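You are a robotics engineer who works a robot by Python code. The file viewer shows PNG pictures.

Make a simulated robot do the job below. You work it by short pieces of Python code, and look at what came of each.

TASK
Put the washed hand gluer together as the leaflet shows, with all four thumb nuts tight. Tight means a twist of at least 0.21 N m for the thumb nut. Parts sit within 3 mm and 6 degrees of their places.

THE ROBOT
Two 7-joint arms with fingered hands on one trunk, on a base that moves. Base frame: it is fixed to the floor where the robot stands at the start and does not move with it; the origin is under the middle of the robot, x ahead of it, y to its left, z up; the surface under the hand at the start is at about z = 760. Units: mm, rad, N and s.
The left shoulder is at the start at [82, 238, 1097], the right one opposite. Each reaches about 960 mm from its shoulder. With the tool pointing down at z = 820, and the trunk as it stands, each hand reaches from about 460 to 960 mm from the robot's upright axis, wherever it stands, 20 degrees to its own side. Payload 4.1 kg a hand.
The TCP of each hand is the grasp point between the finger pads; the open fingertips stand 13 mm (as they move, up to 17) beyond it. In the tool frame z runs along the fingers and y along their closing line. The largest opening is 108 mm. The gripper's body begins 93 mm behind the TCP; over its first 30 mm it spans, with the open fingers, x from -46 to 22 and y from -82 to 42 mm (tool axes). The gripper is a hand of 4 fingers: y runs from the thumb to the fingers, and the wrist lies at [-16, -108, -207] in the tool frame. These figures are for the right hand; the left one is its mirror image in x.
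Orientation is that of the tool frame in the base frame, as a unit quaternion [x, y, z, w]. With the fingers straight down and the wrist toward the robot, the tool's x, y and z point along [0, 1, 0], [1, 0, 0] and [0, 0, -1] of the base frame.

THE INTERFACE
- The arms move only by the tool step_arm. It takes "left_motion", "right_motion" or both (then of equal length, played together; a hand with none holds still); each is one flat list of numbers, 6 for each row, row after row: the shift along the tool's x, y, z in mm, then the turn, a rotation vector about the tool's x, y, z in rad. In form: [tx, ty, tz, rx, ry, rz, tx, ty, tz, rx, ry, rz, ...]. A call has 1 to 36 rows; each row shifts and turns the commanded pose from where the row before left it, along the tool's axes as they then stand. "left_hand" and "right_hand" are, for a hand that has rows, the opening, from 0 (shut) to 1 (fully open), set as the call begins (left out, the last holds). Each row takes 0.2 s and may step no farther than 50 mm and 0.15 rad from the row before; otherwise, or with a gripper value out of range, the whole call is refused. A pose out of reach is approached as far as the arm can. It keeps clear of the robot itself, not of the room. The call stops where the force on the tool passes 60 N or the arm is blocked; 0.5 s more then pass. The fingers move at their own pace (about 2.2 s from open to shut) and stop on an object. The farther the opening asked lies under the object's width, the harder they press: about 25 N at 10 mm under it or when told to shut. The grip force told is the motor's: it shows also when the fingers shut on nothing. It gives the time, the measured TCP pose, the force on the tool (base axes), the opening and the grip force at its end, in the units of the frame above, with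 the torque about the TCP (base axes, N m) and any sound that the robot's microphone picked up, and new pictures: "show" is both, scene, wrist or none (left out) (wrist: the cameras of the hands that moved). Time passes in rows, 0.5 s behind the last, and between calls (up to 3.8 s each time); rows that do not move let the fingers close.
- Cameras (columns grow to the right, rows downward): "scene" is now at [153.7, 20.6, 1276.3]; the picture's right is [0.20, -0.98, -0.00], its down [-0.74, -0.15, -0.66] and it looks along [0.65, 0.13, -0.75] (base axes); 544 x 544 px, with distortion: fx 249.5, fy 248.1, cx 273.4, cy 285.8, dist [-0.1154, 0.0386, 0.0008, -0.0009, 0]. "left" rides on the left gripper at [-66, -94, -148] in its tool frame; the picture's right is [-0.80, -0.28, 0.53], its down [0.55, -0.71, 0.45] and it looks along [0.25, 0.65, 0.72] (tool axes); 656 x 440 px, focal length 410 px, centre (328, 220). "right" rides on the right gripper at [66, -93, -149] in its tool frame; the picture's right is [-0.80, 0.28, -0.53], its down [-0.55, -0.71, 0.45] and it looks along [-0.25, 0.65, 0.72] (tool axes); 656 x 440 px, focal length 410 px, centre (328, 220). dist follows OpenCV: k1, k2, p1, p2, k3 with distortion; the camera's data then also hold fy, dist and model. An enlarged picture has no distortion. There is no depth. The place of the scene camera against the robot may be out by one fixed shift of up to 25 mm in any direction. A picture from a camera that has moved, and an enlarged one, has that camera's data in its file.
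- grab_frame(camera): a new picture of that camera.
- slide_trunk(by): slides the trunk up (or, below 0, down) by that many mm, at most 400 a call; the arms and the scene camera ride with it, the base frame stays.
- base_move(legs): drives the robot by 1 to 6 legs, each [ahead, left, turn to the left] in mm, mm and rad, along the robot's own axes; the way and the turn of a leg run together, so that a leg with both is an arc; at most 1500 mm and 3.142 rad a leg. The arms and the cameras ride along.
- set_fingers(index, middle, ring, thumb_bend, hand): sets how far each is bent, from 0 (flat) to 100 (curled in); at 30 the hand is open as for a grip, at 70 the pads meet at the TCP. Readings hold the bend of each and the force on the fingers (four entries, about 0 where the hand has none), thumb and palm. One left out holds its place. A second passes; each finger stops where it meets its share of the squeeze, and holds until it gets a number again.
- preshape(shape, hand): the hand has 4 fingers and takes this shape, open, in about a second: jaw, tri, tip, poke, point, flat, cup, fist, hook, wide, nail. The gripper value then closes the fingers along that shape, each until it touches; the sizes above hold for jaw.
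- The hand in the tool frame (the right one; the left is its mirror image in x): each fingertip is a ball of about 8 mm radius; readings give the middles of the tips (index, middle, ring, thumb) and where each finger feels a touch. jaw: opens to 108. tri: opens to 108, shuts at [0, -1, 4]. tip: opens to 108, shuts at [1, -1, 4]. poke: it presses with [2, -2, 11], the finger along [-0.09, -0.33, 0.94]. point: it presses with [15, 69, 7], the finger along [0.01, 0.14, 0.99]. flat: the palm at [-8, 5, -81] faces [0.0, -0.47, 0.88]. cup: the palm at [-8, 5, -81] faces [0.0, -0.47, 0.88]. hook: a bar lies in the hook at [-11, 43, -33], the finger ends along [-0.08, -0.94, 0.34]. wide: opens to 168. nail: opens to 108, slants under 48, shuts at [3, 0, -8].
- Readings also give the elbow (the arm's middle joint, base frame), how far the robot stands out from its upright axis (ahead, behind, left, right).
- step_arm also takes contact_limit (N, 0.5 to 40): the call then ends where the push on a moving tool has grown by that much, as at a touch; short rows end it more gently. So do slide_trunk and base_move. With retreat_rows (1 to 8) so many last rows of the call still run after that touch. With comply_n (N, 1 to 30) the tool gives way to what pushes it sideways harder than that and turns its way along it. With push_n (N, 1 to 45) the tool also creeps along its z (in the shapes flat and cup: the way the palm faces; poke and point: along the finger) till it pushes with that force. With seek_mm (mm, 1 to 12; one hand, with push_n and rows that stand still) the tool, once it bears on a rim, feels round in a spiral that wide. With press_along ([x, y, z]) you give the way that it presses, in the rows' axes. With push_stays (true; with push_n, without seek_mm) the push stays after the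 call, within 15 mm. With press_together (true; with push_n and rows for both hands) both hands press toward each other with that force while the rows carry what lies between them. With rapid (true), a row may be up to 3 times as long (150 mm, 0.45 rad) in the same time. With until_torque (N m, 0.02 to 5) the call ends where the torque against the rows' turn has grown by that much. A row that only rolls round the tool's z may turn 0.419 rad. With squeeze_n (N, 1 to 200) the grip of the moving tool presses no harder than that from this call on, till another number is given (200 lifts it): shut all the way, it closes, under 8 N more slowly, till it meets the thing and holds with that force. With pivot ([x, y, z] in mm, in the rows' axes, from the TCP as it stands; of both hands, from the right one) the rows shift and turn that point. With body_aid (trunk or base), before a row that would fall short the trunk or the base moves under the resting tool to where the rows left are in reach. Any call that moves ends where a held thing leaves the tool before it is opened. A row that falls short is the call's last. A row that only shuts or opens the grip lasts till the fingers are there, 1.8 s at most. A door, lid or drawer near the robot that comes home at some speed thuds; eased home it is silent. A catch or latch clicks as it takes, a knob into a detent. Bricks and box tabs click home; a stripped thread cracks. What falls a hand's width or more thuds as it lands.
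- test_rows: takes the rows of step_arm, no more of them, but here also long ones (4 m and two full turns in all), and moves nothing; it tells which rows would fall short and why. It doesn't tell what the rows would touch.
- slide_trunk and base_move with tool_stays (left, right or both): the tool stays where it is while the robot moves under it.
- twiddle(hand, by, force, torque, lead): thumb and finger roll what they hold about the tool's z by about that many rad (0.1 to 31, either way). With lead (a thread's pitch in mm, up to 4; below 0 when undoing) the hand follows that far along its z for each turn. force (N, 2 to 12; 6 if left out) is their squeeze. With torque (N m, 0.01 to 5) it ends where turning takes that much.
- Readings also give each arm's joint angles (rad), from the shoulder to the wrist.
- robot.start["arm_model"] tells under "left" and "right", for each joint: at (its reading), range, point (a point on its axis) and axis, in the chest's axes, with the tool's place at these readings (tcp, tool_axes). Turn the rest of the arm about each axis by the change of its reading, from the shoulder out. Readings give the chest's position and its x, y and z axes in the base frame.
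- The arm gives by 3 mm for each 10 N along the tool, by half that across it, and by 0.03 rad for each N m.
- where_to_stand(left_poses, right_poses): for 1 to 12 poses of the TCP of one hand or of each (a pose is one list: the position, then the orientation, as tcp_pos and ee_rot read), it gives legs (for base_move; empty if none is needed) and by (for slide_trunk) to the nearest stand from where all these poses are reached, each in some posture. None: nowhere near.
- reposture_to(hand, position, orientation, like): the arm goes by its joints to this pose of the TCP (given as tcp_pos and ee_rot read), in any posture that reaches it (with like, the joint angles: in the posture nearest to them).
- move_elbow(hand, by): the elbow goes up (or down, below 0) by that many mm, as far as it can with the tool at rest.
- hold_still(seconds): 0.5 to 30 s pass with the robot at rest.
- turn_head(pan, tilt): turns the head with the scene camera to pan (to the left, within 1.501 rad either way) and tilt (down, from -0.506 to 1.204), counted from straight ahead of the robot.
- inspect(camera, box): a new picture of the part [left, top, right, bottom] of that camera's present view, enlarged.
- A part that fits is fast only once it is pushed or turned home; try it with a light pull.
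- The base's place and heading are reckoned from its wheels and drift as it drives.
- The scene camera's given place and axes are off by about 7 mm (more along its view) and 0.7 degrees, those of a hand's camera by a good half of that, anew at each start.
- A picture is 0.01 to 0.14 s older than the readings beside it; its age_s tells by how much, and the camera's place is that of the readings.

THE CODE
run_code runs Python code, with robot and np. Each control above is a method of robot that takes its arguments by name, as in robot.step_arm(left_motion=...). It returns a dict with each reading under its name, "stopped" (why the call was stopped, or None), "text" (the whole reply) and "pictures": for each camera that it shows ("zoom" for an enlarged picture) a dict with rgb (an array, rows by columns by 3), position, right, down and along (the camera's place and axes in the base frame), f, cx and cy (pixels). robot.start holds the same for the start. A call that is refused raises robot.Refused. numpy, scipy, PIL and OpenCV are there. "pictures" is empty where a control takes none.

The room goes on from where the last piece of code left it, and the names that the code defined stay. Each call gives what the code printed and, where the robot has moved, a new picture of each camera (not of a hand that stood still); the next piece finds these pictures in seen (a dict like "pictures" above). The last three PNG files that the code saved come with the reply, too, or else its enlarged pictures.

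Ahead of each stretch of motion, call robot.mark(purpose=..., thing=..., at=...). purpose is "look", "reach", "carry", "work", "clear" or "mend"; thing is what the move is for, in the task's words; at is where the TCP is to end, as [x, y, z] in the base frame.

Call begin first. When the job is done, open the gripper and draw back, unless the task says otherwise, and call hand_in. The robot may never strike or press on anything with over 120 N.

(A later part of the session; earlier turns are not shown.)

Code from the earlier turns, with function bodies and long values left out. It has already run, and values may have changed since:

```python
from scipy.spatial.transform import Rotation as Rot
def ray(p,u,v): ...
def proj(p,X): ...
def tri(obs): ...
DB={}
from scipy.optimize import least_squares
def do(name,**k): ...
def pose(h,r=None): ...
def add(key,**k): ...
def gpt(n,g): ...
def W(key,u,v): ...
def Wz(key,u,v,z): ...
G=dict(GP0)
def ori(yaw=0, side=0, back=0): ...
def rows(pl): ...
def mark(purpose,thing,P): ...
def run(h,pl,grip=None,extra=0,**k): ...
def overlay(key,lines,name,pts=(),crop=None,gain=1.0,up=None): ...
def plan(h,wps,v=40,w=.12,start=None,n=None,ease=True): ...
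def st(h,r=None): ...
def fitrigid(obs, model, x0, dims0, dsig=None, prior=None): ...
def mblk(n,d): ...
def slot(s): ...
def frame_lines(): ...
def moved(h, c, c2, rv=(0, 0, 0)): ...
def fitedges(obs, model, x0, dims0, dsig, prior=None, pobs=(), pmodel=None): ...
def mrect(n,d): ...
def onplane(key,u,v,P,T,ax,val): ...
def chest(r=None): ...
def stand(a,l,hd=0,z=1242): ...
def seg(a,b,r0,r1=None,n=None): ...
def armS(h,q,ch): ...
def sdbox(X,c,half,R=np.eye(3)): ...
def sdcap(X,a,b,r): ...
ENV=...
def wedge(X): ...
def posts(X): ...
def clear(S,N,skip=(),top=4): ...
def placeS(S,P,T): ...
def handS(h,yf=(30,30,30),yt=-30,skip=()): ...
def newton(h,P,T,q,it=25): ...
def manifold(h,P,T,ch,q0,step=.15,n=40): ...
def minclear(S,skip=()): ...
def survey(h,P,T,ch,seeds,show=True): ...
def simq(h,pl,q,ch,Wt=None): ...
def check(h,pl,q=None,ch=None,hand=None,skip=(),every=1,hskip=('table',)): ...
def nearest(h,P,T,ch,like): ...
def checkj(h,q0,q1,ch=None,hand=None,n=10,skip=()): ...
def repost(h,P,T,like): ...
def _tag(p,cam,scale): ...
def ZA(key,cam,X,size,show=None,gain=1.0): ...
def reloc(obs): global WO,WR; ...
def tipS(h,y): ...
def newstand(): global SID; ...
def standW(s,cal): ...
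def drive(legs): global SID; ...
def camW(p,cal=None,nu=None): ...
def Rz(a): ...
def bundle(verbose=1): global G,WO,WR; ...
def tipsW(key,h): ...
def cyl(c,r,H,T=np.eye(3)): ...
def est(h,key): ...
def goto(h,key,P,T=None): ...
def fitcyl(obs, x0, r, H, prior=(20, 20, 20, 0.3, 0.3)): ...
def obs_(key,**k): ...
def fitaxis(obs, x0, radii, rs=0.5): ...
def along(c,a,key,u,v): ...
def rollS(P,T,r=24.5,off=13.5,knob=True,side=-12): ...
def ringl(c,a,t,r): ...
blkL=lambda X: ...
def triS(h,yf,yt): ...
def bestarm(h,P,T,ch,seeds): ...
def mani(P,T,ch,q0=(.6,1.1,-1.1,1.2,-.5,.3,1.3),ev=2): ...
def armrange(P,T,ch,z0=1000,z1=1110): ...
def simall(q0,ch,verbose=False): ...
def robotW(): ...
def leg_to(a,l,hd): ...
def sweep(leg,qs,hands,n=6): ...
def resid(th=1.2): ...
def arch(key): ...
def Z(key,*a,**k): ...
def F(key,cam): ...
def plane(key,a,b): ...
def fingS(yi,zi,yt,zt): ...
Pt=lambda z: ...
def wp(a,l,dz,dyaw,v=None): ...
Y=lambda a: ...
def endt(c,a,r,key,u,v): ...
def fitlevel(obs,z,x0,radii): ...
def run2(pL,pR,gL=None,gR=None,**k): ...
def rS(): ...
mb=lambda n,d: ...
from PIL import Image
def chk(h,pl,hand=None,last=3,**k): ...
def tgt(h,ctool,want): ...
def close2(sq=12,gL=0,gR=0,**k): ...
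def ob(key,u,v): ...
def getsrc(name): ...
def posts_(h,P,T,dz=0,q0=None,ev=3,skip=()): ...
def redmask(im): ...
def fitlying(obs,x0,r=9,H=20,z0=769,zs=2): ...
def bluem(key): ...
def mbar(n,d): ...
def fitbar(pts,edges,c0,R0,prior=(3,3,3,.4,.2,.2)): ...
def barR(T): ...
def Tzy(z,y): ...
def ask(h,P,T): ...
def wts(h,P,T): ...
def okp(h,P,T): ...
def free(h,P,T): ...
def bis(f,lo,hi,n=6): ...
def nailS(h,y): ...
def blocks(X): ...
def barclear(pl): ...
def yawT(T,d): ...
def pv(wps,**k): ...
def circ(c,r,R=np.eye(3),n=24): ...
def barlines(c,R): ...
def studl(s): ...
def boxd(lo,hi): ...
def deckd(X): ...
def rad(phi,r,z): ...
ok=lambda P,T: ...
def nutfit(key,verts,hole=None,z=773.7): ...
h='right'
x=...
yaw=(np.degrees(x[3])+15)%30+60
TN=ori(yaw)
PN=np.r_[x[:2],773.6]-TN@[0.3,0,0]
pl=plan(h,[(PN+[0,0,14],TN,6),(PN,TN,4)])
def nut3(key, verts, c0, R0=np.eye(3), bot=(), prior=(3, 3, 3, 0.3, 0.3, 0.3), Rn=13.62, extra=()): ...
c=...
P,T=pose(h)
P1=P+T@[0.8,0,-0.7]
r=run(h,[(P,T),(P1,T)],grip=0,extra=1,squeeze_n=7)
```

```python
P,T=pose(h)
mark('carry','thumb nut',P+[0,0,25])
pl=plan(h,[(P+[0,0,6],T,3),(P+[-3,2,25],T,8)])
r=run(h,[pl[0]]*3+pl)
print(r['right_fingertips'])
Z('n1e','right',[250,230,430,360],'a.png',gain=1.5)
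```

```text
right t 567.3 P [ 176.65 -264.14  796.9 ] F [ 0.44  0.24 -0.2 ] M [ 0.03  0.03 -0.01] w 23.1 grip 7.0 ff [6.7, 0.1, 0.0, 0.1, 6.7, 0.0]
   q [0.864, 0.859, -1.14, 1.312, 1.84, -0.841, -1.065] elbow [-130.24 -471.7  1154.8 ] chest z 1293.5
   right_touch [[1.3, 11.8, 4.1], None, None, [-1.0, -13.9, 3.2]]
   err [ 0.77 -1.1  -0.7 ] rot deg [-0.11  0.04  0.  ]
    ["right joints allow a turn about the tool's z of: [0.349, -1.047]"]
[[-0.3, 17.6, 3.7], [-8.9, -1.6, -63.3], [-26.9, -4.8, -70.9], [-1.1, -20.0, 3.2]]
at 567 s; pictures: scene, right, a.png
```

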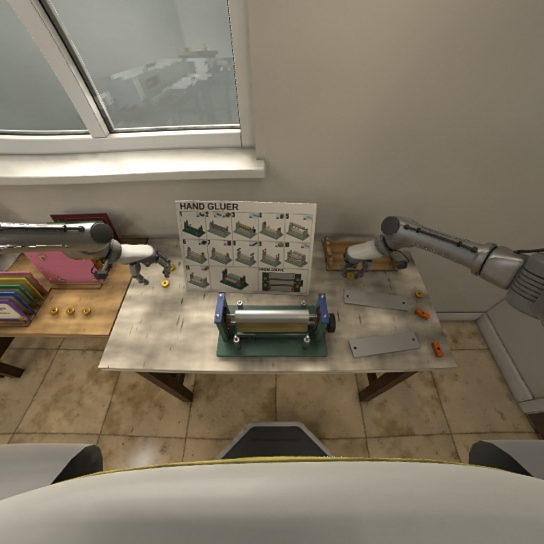

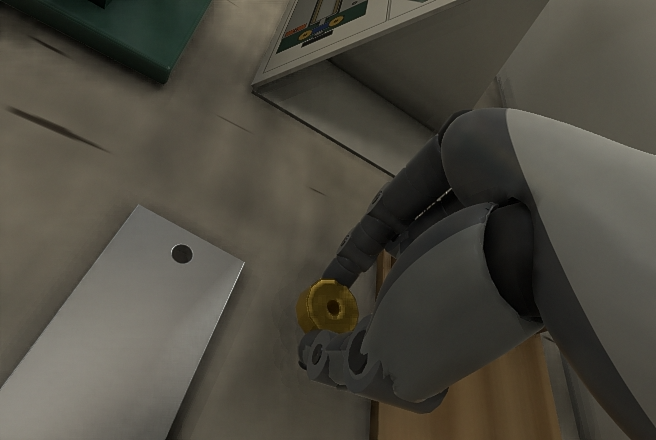

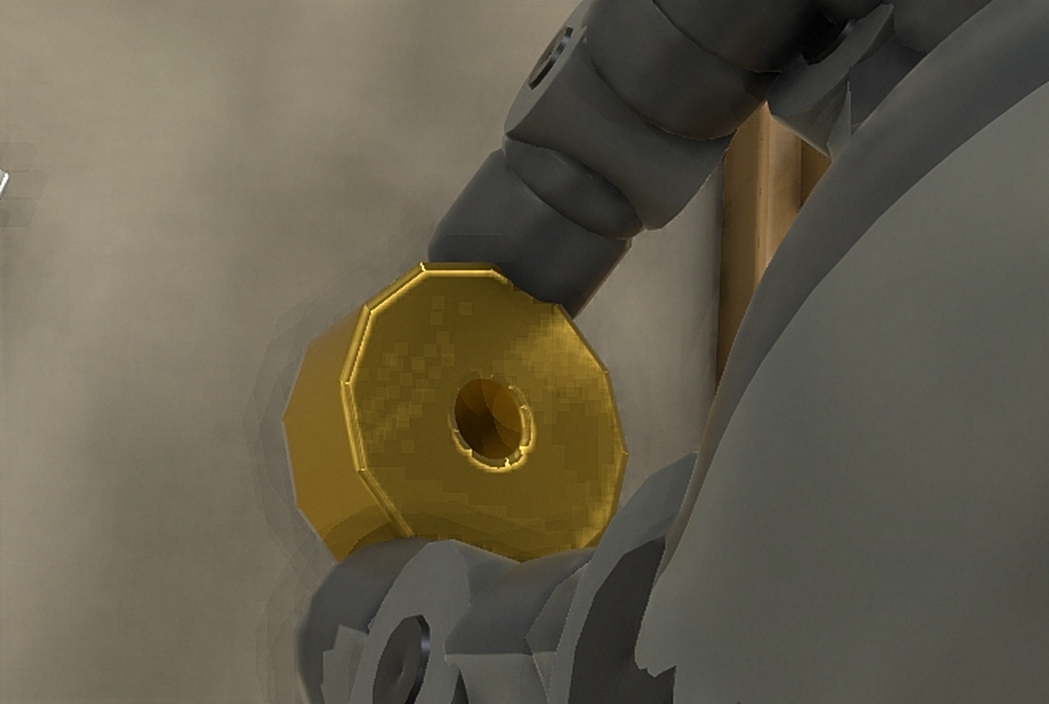

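```python
P,T=pose(h)
c,R=nut3('n1e',[(423,267),(495,269),(557,307),(606,372),(624,453),(409,534),(362,470),(347,382),(368,308)],P+T@[0,-1,-1],bot=[(284,419),(297,506),(309,346)],extra=[('n1e',493,421,2)])
CN=T.T@(c-P);zN=T.T@R[:,2];print(CN,zN)
bundle(0)
def level(T,zN):
    n=T@zN;a=np.cross(n,[0,0,1.]);return Rot.from_rotvec(a).as_matrix()@T
TS=level(ori(88),zN);S=gpt('stud_RB',G);PS=S+[0,0,13.6+6]-TS@CN
pl=plan(h,[((140,-250,860),ori(80)),((60,-200,935),TS),(PS+[8,-20,8],TS,20),(PS,TS,8)],v=36)
q=chk(h,pl,hand=tipS(h,19),hskip=())
mark('carry','thumb nut',PS)
r=run(h,pl)
print(r['right_fingertips'])
Z('n1f','right',[230,220,440,390],'a.png',gain=1.3)
ZA('n1g','scene',S+[0,0,5],50,'b.png')
```

```text
nut top [ 175.78 -263.4   794.59] tilt [-0.3 -0.5] vertex ang 4.9 sd [0.23 0.22 0.42] [0.3 0.3 0.2] rms 1.5
[0.99 0.54 2.32] [ 0.01  0.01 -1.  ]
right 15 rows; min lim 0.33 min clear [(18, 'index', 'posts', '12'), (18, 'index', 'posts', '13')] q_end [ 0.96  1.08 -1.24  2.18  1.44 -0.8  -0.33]
right t 570.5 P [  16.93 -127.55  940.4 ] F [ 0.11  0.72 -0.2 ] M [ 0.   -0.01 -0.03] w 23.1 grip 6.9 ff [6.7, 0.1, 0.0, 0.1, 6.6, 0.1]
   q [0.956, 1.075, -1.236, 2.187, 1.44, -0.801, -0.33] elbow [-150.39 -526.99 1219.8 ] chest z 1293.3
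   right_touch [[0.6, 12.1, 4.5], None, None, [-1.2, -14.0, 3.0]]
   err [-0.05  0.8  -0.1 ] rot deg [-0.    0.15  0.17]
    ["right joints allow a turn about the tool's z of: [1.92, -3.316]"]
[[-0.3, 17.6, 3.7], [-8.9, -1.6, -63.3], [-26.9, -4.8, -70.9], [-1.1, -20.0, 3.2]]
at 571 s; pictures: scene, right, a.png, b.png
```

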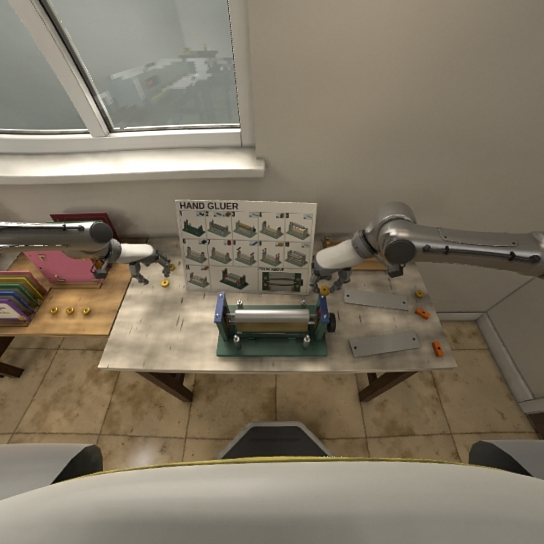

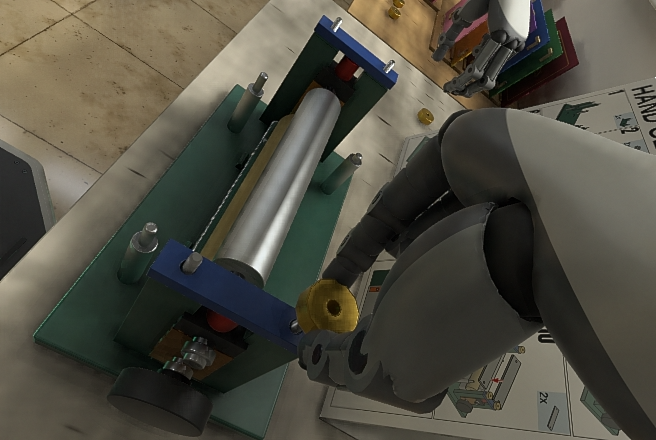

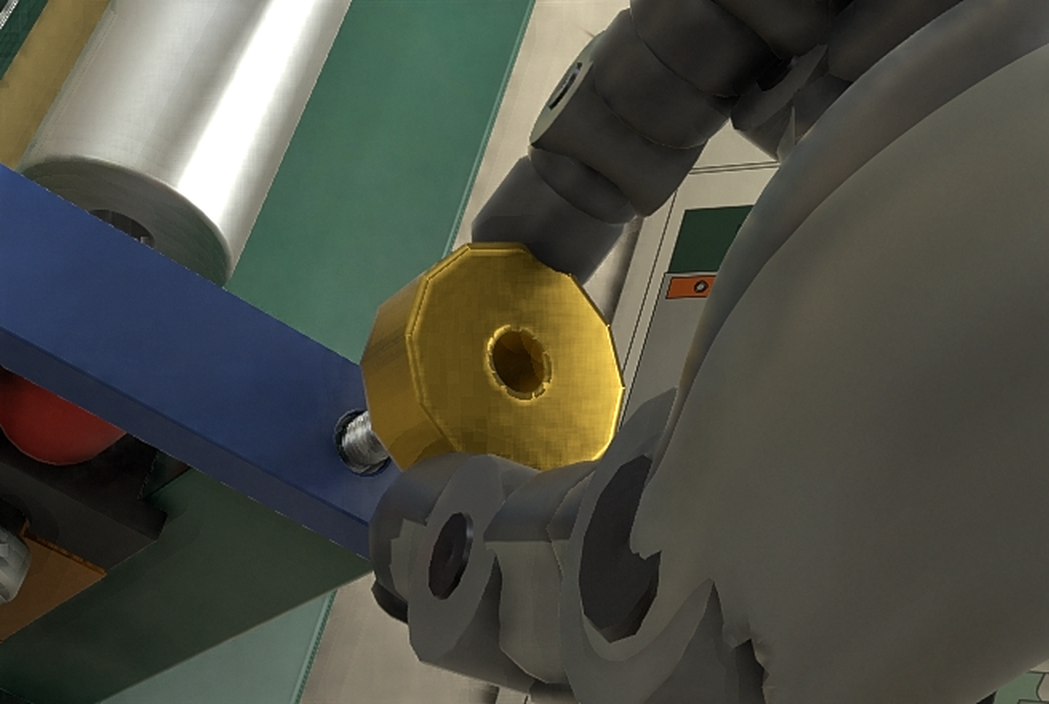

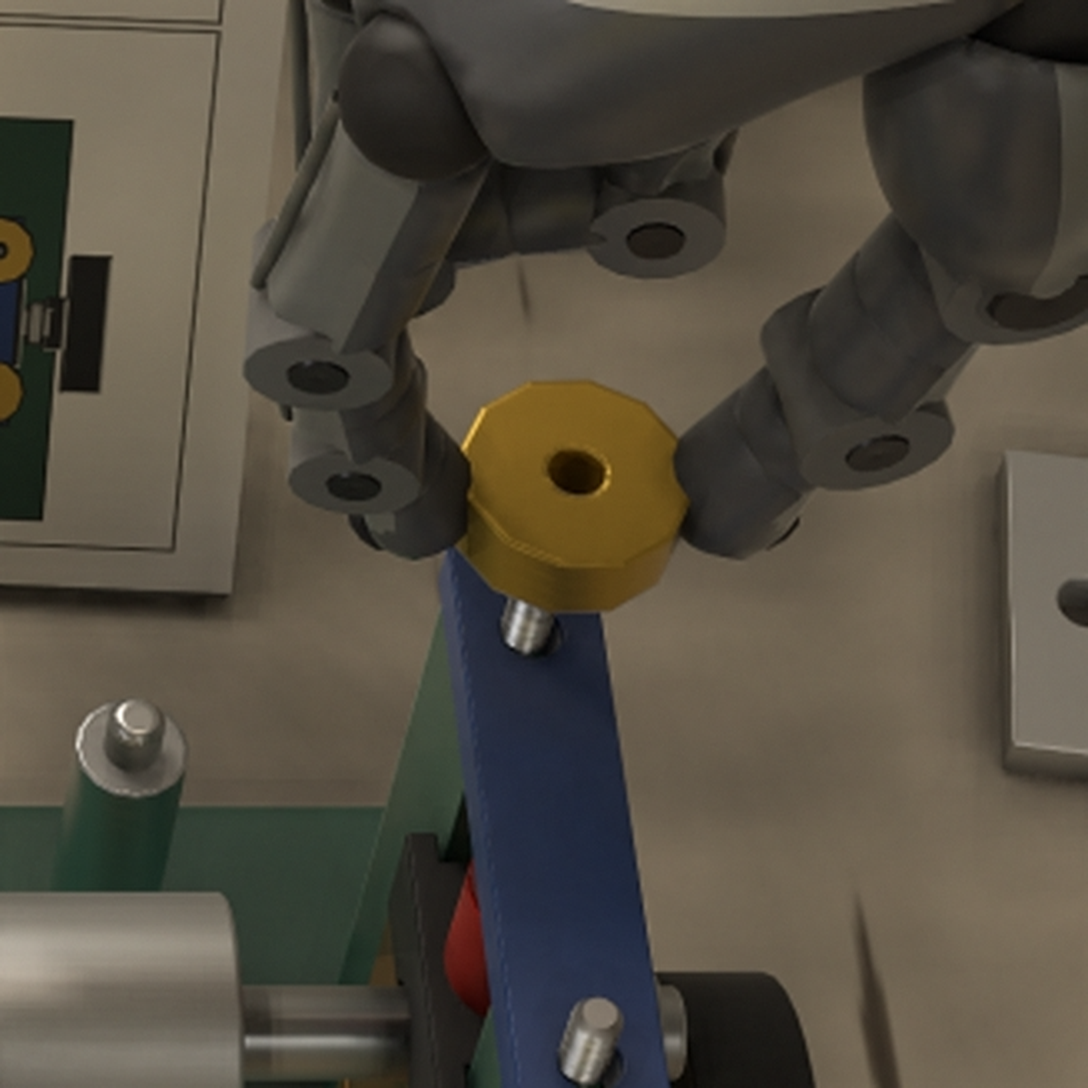

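```python
Z('n1h','right',[100,200,300,360],'a.png',gain=1.4)
```

```text
at 571 s; pictures: a.png
```

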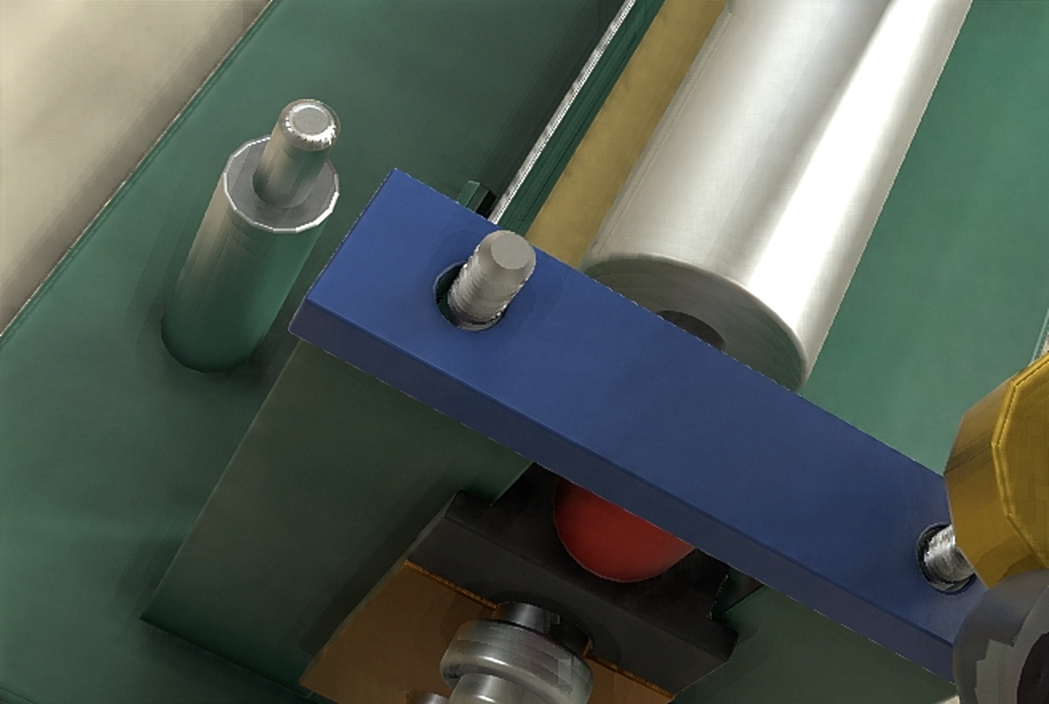

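```python
add('n1h',stud_RF=(511,251),pin_RF=(310,120),pfoot_RFo=(140,618))
add('n1g',stud_RF=(600,1013),pin_RB=(138,716))
bundle(0)
P,T=pose(h)
c,R=nut3('n1f',[(469,245),(521,246),(572,276),(608,325),(623,388),(605,453),(423,400),(409,336),(423,277)],P+T@CN,bot=[(360,362),(379,308)],extra=[('n1f',518,361,2),('n1g',578,470,2),('n1g',530,381,0),('n1g',590,381,0),('n1g',646,402,0),('n1g',483,408,0),('n1g',505,541,0),('n1g',561,564,0),('n1g',624,562,0),('n1g',671,537,0)])
S=gpt('stud_RB',G);print('stud',S,'hub',c-13.5*R[:,2],'in tool',T.T@(c-P))
X,e=tri([W('n1f',518,361),W('n1g',578,470)]);print('hole tri',X,e)
X,e=tri([W('n1h',511,251),W('n1g',600,1013)]);print('RF tri',X,e,gpt('stud_RF',G))
overlay('n1g',[circ(S-[0,0,12.5],3),circ(S,3),circ(c,13.6,R,13)],'b.png',crop=(350,300,800,750))
overlay('n1f',[circ(S-[0,0,12.5],3),circ(S,3),circ(c,13.6,R,13)],'a.png',crop=(250,200,700,550))
```

```text
nut top [  16.83 -128.7   940.75] tilt [-0.4  0.7] vertex ang 15.7 sd [0.03 0.03 0.06] [0.3 0.2 0.1] rms 1.82
stud [  15.94 -127.8   918.6 ] hub [  16.66 -128.8   927.25] in tool [ 0.08 -1.16 -0.36]
hole tri [  16.62 -128.81  941.17] [0.1866652951736372, 0.18666529517364785]
RF tri [ -44.13 -127.25  918.71] [0.08017068079663342, 0.08017068079662036] [ -44.08 -127.21  918.6 ]
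at 571 s; pictures: b.png, a.png
```

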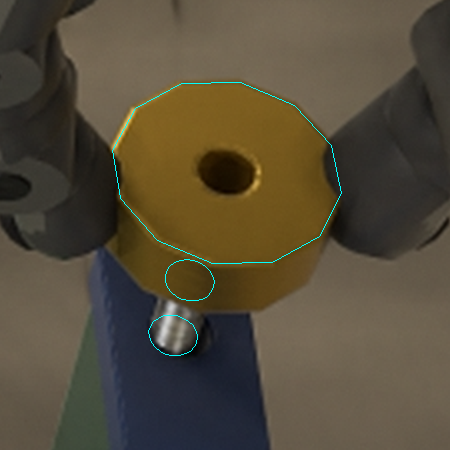

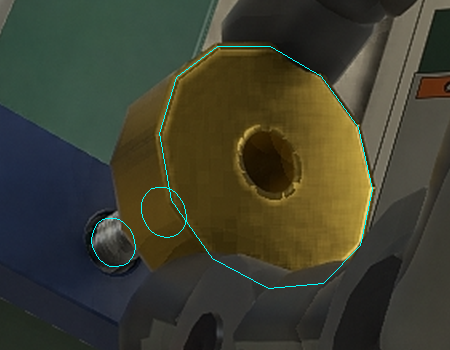

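```python
P,T=pose(h)
d=np.r_[S[:2]-(c-13.5*R[:,2])[:2],0]
mark('carry','thumb nut',P+d-[0,0,12])
pl=plan(h,[(P+d-[0,0,4],T,3),(P+d-[0,0,7],T,2),(P+d-[0,0,17],T,1.2)],ease=False)
r=run(h,pl,contact_limit=2.5)
print(r['right_fingertips'])
Z('n1i','right',[230,220,440,390],'a.png',gain=1.3)
ZA('n1j','scene',S+[0,0,5],50,'b.png')
```

```text
STOPPED: stopped in row 12 (right hand): the force on the tool changed by as much as was asked; the commanded pose now lies on the row's line, as far along as the tool got
right t 573.4 P [  15.2  -126.53  925.4 ] F [ 1.28 -0.8  -0.8 ] M [ 0.03 -0.01  0.02] w 21.9 grip 7.1 ff [5.5, 0.1, 0.0, 0.0, 6.9, 0.0]
   q [0.934, 1.058, -1.248, 2.168, 1.414, -0.789, -0.339] elbow [-147.37 -524.49 1212.1 ] chest z 1293.3
   right_touch [[0.7, 11.9, 3.4], None, None, [-0.7, -14.4, 2.6]]
   err [-1.02  0.01  2.  ] rot deg [ 0.09 -0.14  0.11]
    ["right joints allow a turn about the tool's z of: [1.92, -3.316]", "stopped in row 12 (right hand): the force on the tool changed by as much as was asked; the commanded pose now lies on the row's line, as far along as the tool got"]
[[-0.3, 17.6, 3.7], [-8.7, -3.0, -63.8], [-27.7, -4.3, -71.5], [-1.1, -20.0, 3.2]]
at 573 s; pictures: scene, right, a.png, b.png
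```

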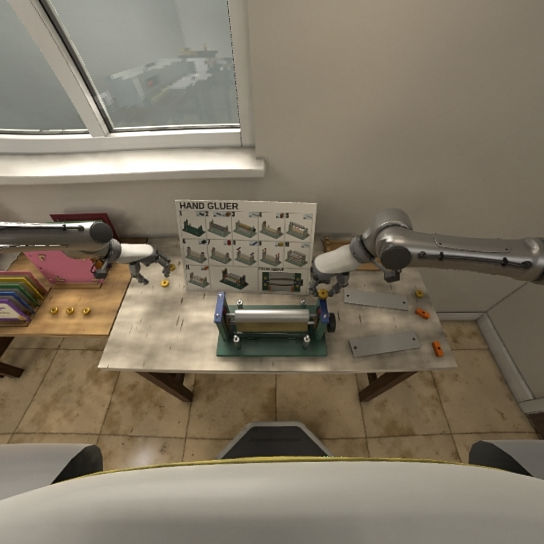

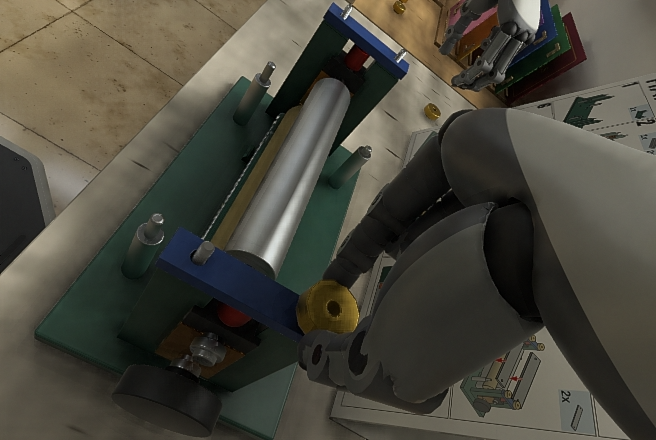

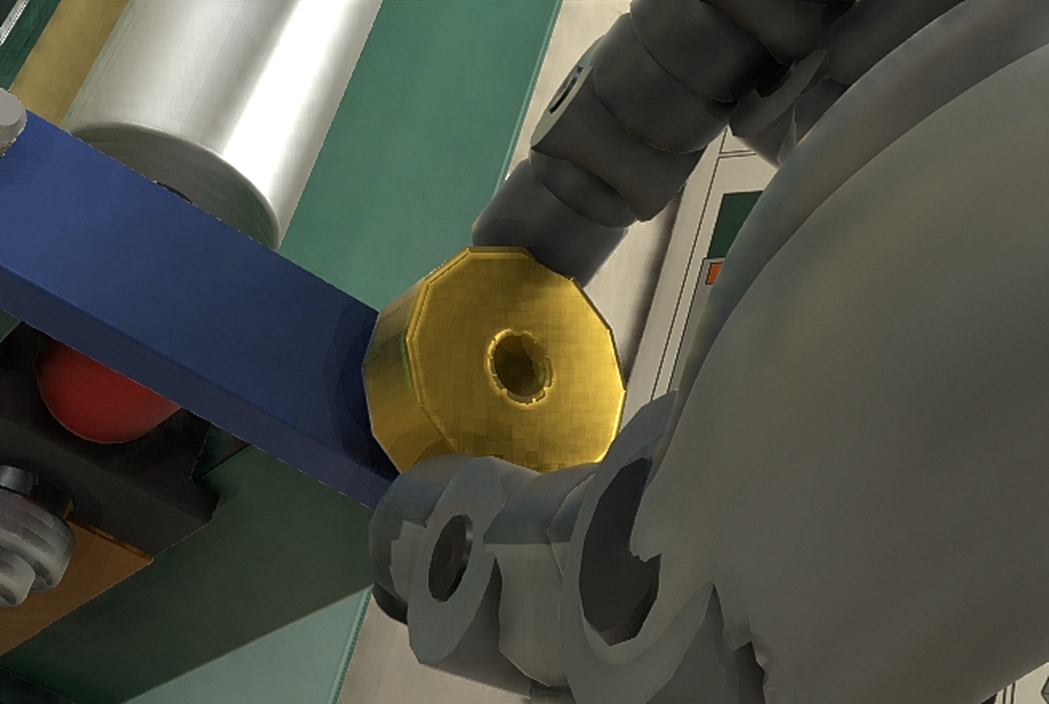

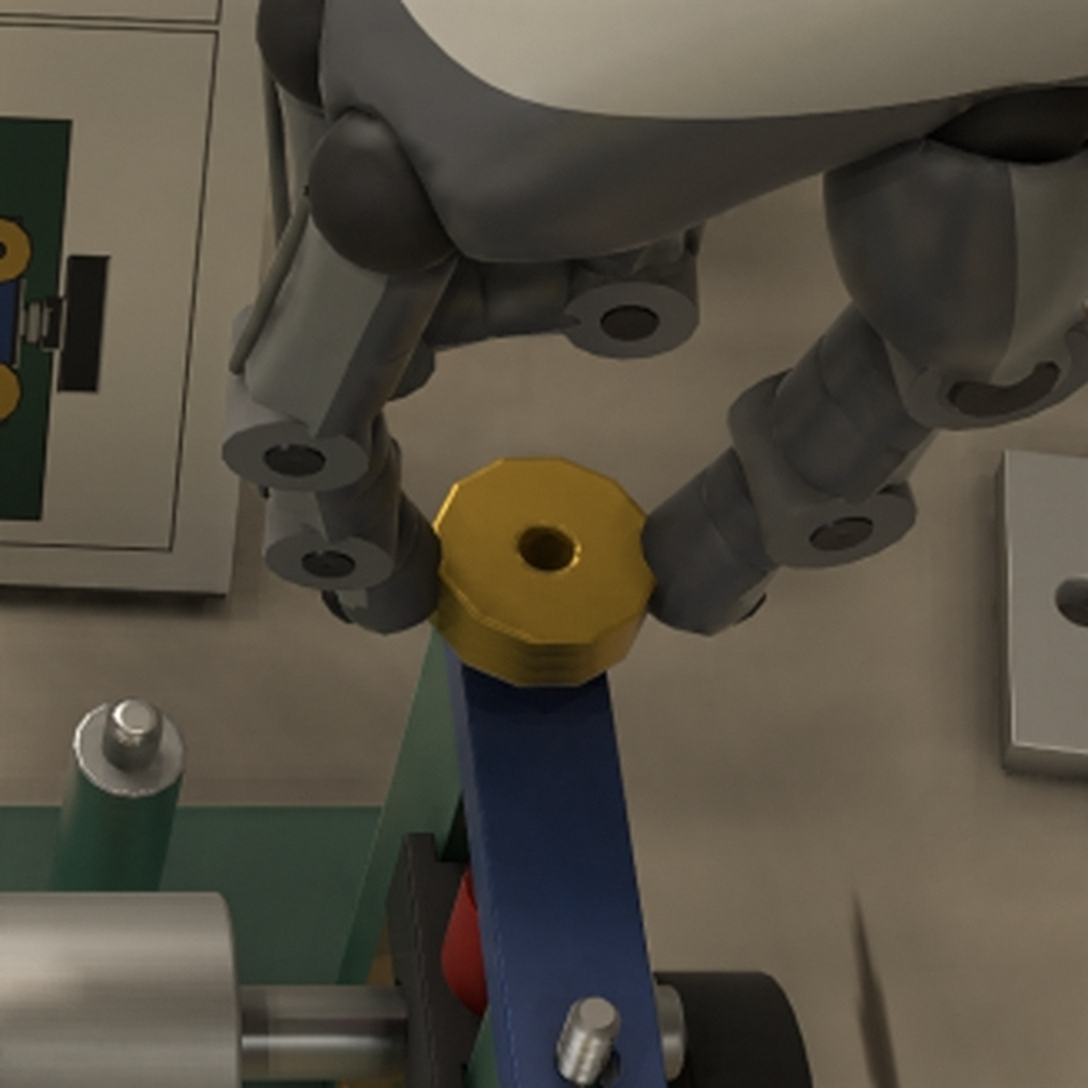

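```python
P,T=pose(h)
print('before',tri([W('n1i',519,365),W('n1j',548,548)]))
mark('work','thumb nut',P-[0,0,2])
r=do('twiddle',hand=h,by=12.6,force=6.,torque=0.27,lead=1.0);st(h,r)
print([l for l in r['text'].split('\n') if not l.startswith(('left_','right_','trunk','robot x','stands','chest','head'))],r['right_fingertips'])
Z('n1i','right',[230,220,440,390],'a.png',gain=1.3)
ZA('n1j','scene',S+[0,0,5],50,'b.png')
```

```text
before (array([  15.99, -128.24,  925.69]), [0.08370873182818143, 0.08370873182824039])
right t 653.1 P [   6.62 -134.61  927.4 ] F [ 0.89  0.04 -0.4 ] M [0.04 0.01 0.  ] w 99.9 grip 0.1 ff [0.0, 0.1, 0.1, 0.0, 0.0, 0.0]
   q [0.365, 0.532, -0.895, 2.332, 0.037, -1.801, 1.136] elbow [-251.64 -408.69  982.5 ] chest z 1292.4
['t: 653.1', 'fingers rolled: 10.996', 'strokes: 5'] [[0.0, 61.3, 2.9], [-8.6, -4.2, -50.9], [-27.1, -7.7, -60.0], [-7.3, -61.6, 2.1]]
at 655 s; pictures: scene, right, a.png, b.png
```

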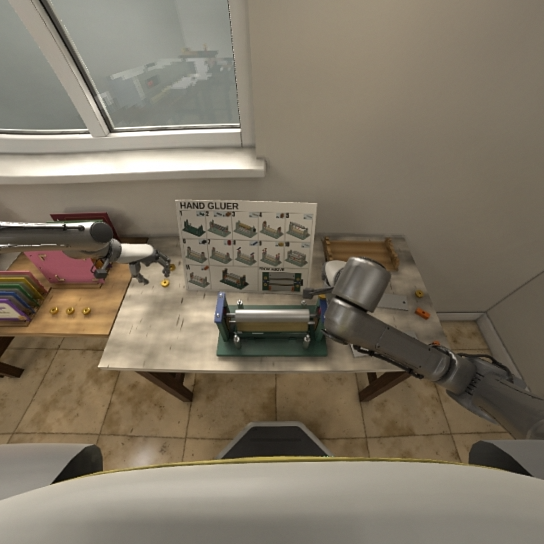

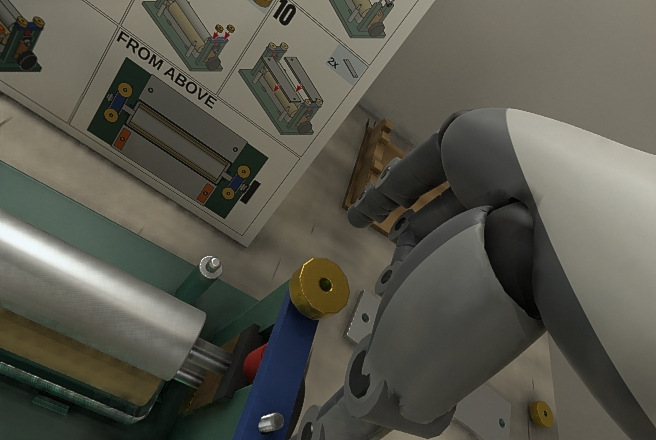

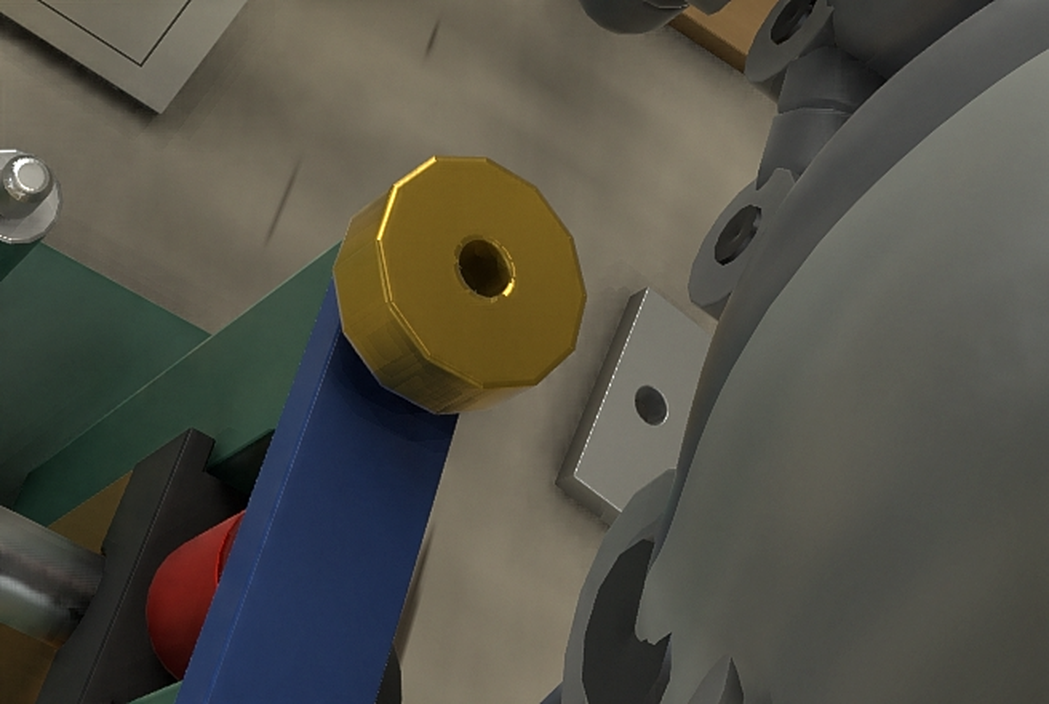

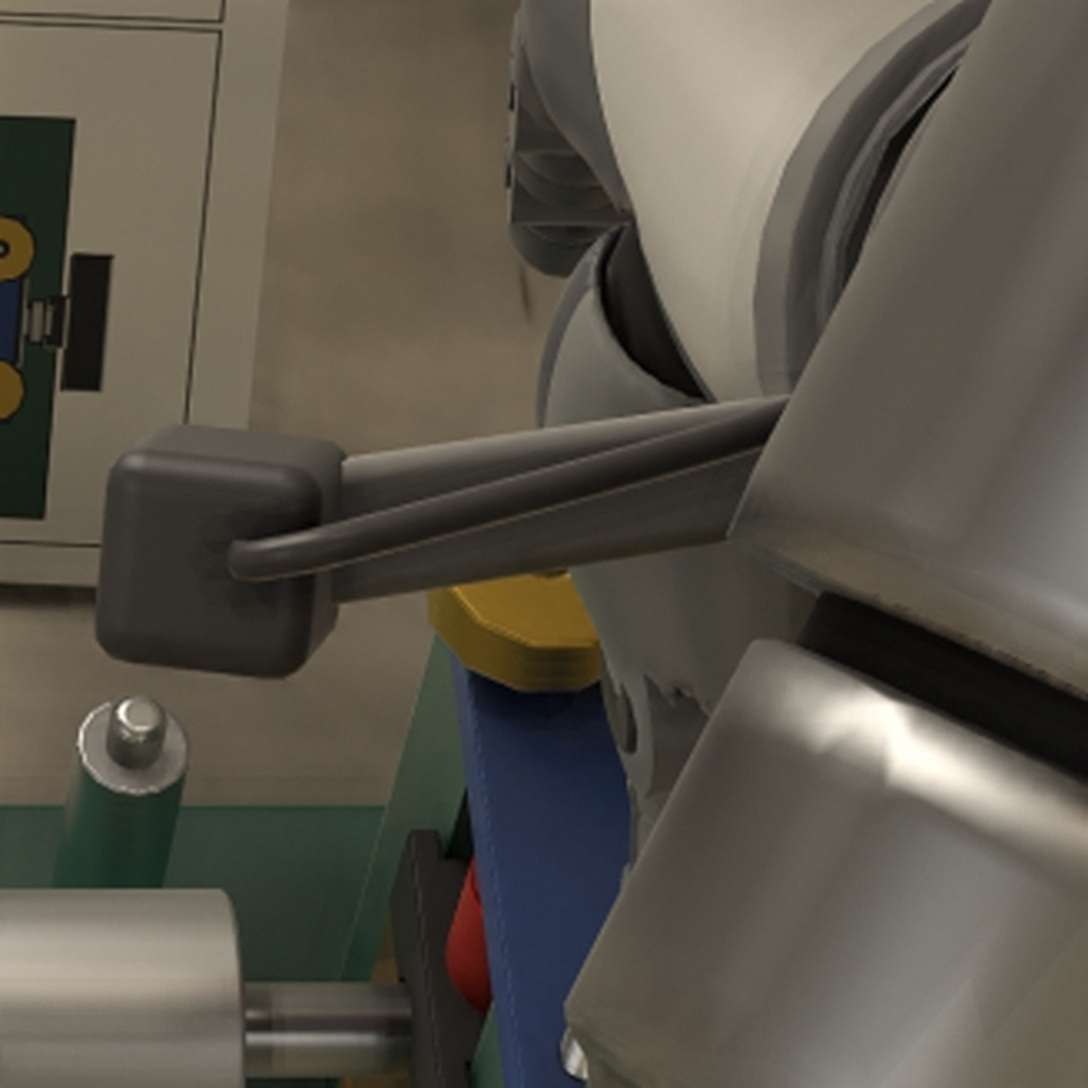

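```python
print(r['text'])
P,T=pose(h);print(P,np.degrees(np.arctan2(T[1,1],T[0,1])),T.round(3))
print('pin',Wz('n1j',141,712,G['pzb']),Wz('n1i',29,175,G['pzb']),gpt('pin_RB',G))
c,R=nut3('n1i',[(435,158),(488,159),(537,188),(571,237),(585,298),(574,352),(537,385),(483,386),(429,356),(392,301),(381,240),(395,186)],S+[0,0,6],bot=[(333,270),(343,331),(380,385),(435,414),(349,220)],extra=[('n1i',485,268,2)],prior=(.5,.5,3,.3,.3,.3))
F('x','right');ZA('y','scene',np.array([-12,142,905.]),90,'b.png')
```

```text
t: 653.1
left_tcp_pos: [538.1, 498.6, 850.5]
left_ee_rot: [0.869, 0.496, -0.002, 0.002]
left_wrist_force: [0.3, -0.4, -0.6]
left_mean force: [0.05, 0.05, 0.0]
left_moment: [-0.01, 0.01, 0.02]
left_width: 47.0
left_finger_force: 0.0
left_shape: tri
left_bend: [52.0, 52.0, 95.0, 53.0]
left_finger forces: [0.0, 0.0, 0.0, 0.1, 0.0, 0.1]
left_fingertips: [[-9.5, 31.2, 4.2], [8.4, 31.3, 3.6], [27.1, -7.5, -59.6], [2.5, -34.0, 3.4]]
left_joint angles: [1.147, 1.25, -1.705, 1.614, 2.169, -0.368, -0.866]
left_elbow: [196.4, 525.9, 1287.2]
right_tcp_pos: [633.9, -18.6, 927.4]
right_ee_rot: [0.563, 0.827, -0.002, 0.002]
right_wrist_force: [0.8, 0.4, -0.4]
right_mean force: [0.1, -0.23, 0.02]
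right_moment: [0.03, 0.02, 0.0]
right_width: 99.9
right_finger_force: 0.1
right_shape: tip
right_bend: [31.0, 93.0, 95.0, 32.0]
right_finger forces: [0.0, 0.1, 0.1, 0.0, 0.0, 0.0]
right_fingertips: [[0.0, 61.3, 2.9], [-8.6, -4.2, -50.9], [-27.1, -7.7, -60.0], [-7.3, -61.6, 2.1]]
right_joint angles: [0.365, 0.532, -0.895, 2.332, 0.037, -1.801, 1.136]
right_elbow: [511.4, -374.7, 982.5]
trunk travel left (down, up): [-799.0, 141.0]
robot x, y, heading: [134.2, -102.4, 0.424]
stands out: [673.0, 289.0, 629.0, 480.0]
chest position: [140.3, -96.8, 1292.4]
chest axes: [[0.9124, 0.4092, -0.0035], [-0.4092, 0.9124, -0.0011], [0.0028, 0.0024, 1.0]]
head pan, tilt: [0.0, 0.949]
fingers rolled: 10.996
strokes: 5
[   6.62 -134.61  927.4 ] -2.806834946670439 [[ 0.05  1.   -0.  ]
 [ 1.   -0.05 -0.01]
 [-0.01 -0.   -1.  ]]
pin [ 45.78 -89.48 840.18] [ 44.31 -89.2  840.18] [ 45.31 -88.9  840.18]
nut top [  14.28 -127.89  924.98] tilt [0.9 0.8] vertex ang 15.3 sd [0.18 0.12 0.28] [0.3 0.3 0.2] rms 1.06
at 657 s; pictures: b.png
```

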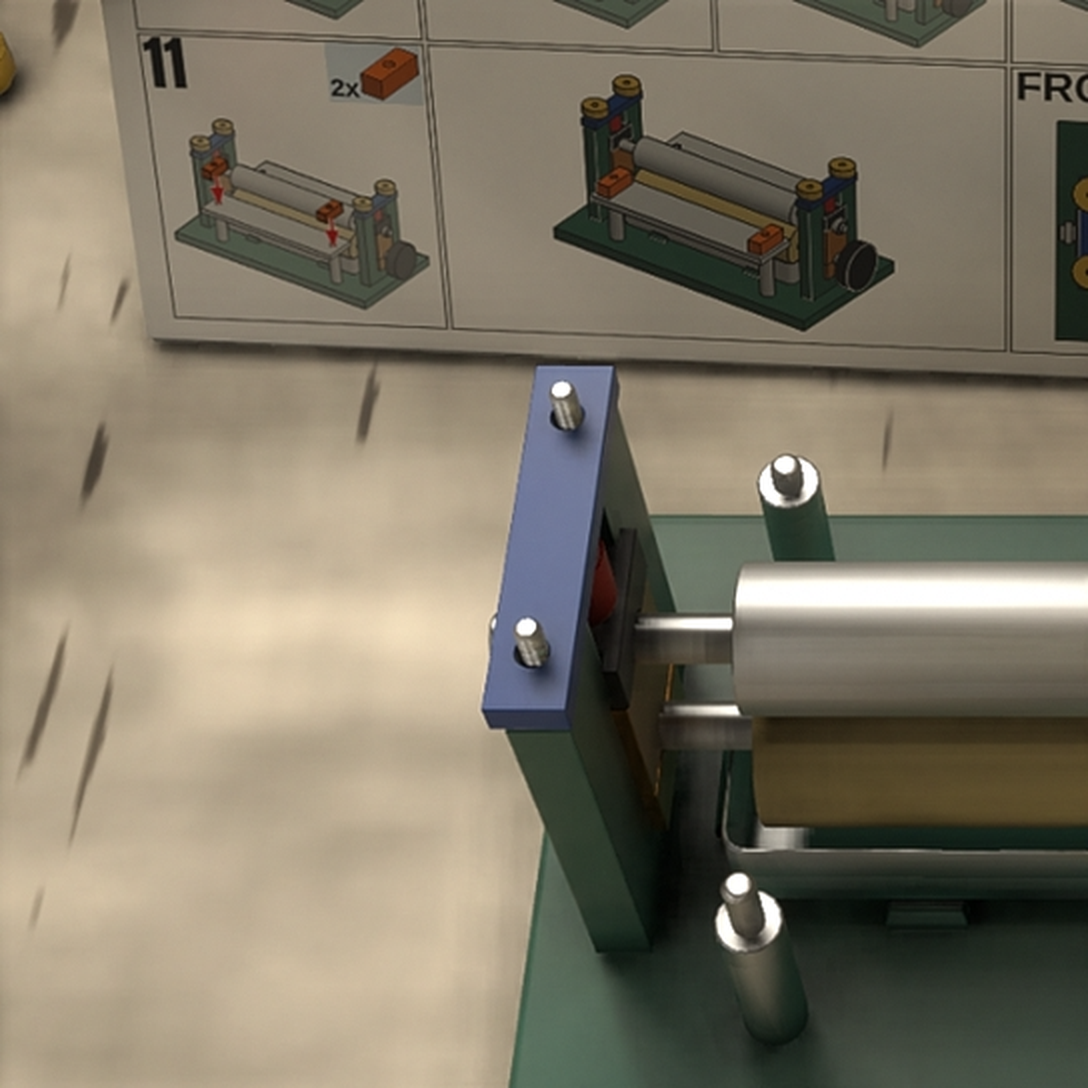

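```python
SF=gpt('stud_RF',G)
ZA('thr','right',SF-[0,0,6],36,'a.png',gain=1.5)
L=[[SF-[0,0,k]+[-3,0,0],SF-[0,0,k]+[-3.0,1.5,0]] for k in range(0,13)]
overlay('thr',[],'a.png',gain=1.5)
c_=camW(DB['thr']);print([np.round(proj(c_,SF-[0,0,k])*1.6) for k in(0,4,8,12)])
Image.fromarray(DB['b2h2']['rgb']).crop((420,210,510,290)).resize((900,800),Image.LANCZOS).save('b.png')
c_=camW(DB['b2h2']);print([np.round((proj(c_,S-[0,0,k])-[420,210])*10) for k in(0,4,8,12)])
```

```text
[array([668., 329.]), array([578., 351.]), array([490., 373.]), array([406., 393.])]
[array([601., 250.]), array([513., 328.]), array([429., 405.]), array([347., 479.])]
at 660 s; pictures: a.png, b.png
```

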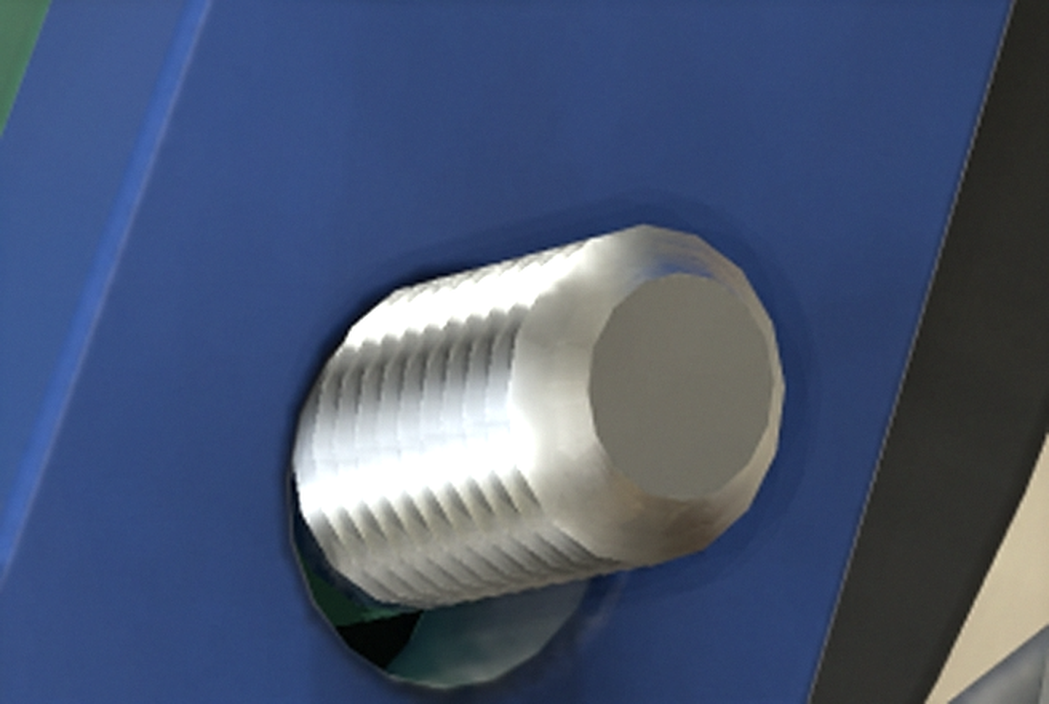

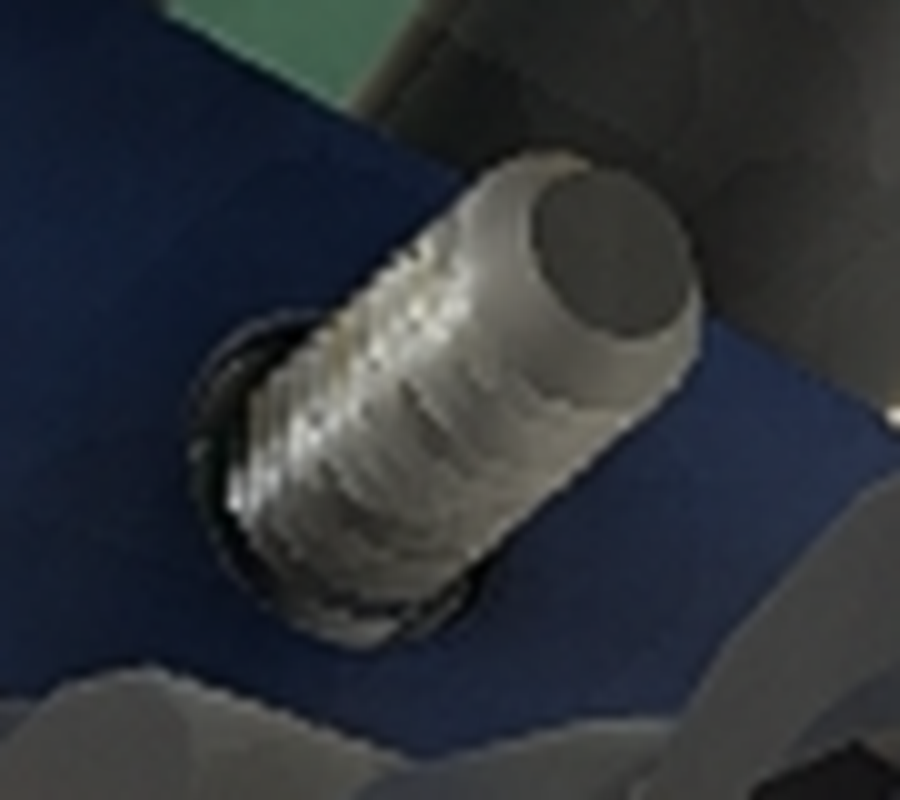

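```python
def cyl(c,r,z0,z1):
    def f(X):
        d=np.c_[np.linalg.norm(X[:,:2]-c[:2],axis=1)-r,np.maximum(z0-X[:,2],X[:,2]-z1)];return np.linalg.norm(np.maximum(d,0),axis=1)+np.minimum(d.max(1),0)
    return f
def minf(*fs):return lambda X:np.min([f(X) for f in fs],axis=0)
def barsd(X):
    return np.min([boxd([slot(s)[0]-44,slot(s)[1]-9,897],[slot(s)[0]+44,slot(s)[1]+9,906.3])(X) for s in 'LR'],axis=0)
ENV['bars']=barsd
ENV['knob']=boxd([-48,-195,782],[20,-150,847])
NUTZ={'RB':925.}
ENV['nuts']=lambda X:np.min([cyl(gpt('stud_'+k,G),14,906,z)(X) for k,z in NUTZ.items()],axis=0)
print(getsrc('tipS'))
h='right';P,T=pose(h)
TC=ori(88,0,42);tipc=np.array([0.3,38.5,3.9])
B0=np.r_[S[:2]+[0,9],925+8+3]
PC=B0-TC@tipc;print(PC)
pl=plan(h,[(P+[0,0,18],T,10),(P+[4,-12,28],ori(45,0,8)),(PC+[0,0,18],ori(84,0,36)),(PC,TC,6)],w=.14)
q=check(h,pl,hand=tipS(h,50),every=2,hskip=())
print(robot.test_rows(right_motion=rows(pl))['text'].split('\n')[0])
```

```text
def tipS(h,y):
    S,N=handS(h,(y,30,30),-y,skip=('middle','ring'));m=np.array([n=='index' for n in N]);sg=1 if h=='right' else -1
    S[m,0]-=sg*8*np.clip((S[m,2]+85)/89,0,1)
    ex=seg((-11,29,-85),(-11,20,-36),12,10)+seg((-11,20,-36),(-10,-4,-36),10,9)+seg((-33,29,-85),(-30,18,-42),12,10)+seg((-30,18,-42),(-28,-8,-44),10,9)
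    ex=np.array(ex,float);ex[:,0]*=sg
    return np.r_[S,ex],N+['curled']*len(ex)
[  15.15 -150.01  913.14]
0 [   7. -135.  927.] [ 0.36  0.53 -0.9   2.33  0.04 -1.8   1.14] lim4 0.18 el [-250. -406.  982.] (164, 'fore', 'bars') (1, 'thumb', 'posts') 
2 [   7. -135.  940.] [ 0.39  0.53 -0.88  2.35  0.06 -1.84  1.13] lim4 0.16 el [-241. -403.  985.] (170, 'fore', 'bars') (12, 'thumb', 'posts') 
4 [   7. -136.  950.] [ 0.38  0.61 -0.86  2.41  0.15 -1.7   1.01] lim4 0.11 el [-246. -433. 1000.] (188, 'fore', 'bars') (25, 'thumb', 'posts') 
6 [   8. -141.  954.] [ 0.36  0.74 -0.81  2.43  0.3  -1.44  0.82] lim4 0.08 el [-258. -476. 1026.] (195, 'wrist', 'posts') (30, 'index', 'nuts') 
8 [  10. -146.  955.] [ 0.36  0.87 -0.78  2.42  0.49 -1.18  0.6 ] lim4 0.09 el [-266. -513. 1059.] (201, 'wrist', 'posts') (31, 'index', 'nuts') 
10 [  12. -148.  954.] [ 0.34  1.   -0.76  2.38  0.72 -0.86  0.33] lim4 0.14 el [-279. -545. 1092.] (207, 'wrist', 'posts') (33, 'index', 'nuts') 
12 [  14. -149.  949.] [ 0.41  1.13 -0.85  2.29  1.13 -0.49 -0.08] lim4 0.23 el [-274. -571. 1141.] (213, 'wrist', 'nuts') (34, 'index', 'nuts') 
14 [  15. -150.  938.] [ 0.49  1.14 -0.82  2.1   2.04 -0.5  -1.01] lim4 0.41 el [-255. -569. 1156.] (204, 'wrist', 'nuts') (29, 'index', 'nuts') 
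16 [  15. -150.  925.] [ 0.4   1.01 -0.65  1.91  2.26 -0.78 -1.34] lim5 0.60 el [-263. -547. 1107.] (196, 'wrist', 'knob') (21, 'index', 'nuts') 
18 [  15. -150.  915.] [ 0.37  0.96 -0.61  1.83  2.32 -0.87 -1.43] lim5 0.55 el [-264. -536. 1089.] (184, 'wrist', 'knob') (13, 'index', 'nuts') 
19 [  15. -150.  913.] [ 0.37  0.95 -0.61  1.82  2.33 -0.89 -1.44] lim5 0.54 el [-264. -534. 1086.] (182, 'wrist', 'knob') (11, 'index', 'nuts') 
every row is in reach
at 662 s; pictures: scene
```

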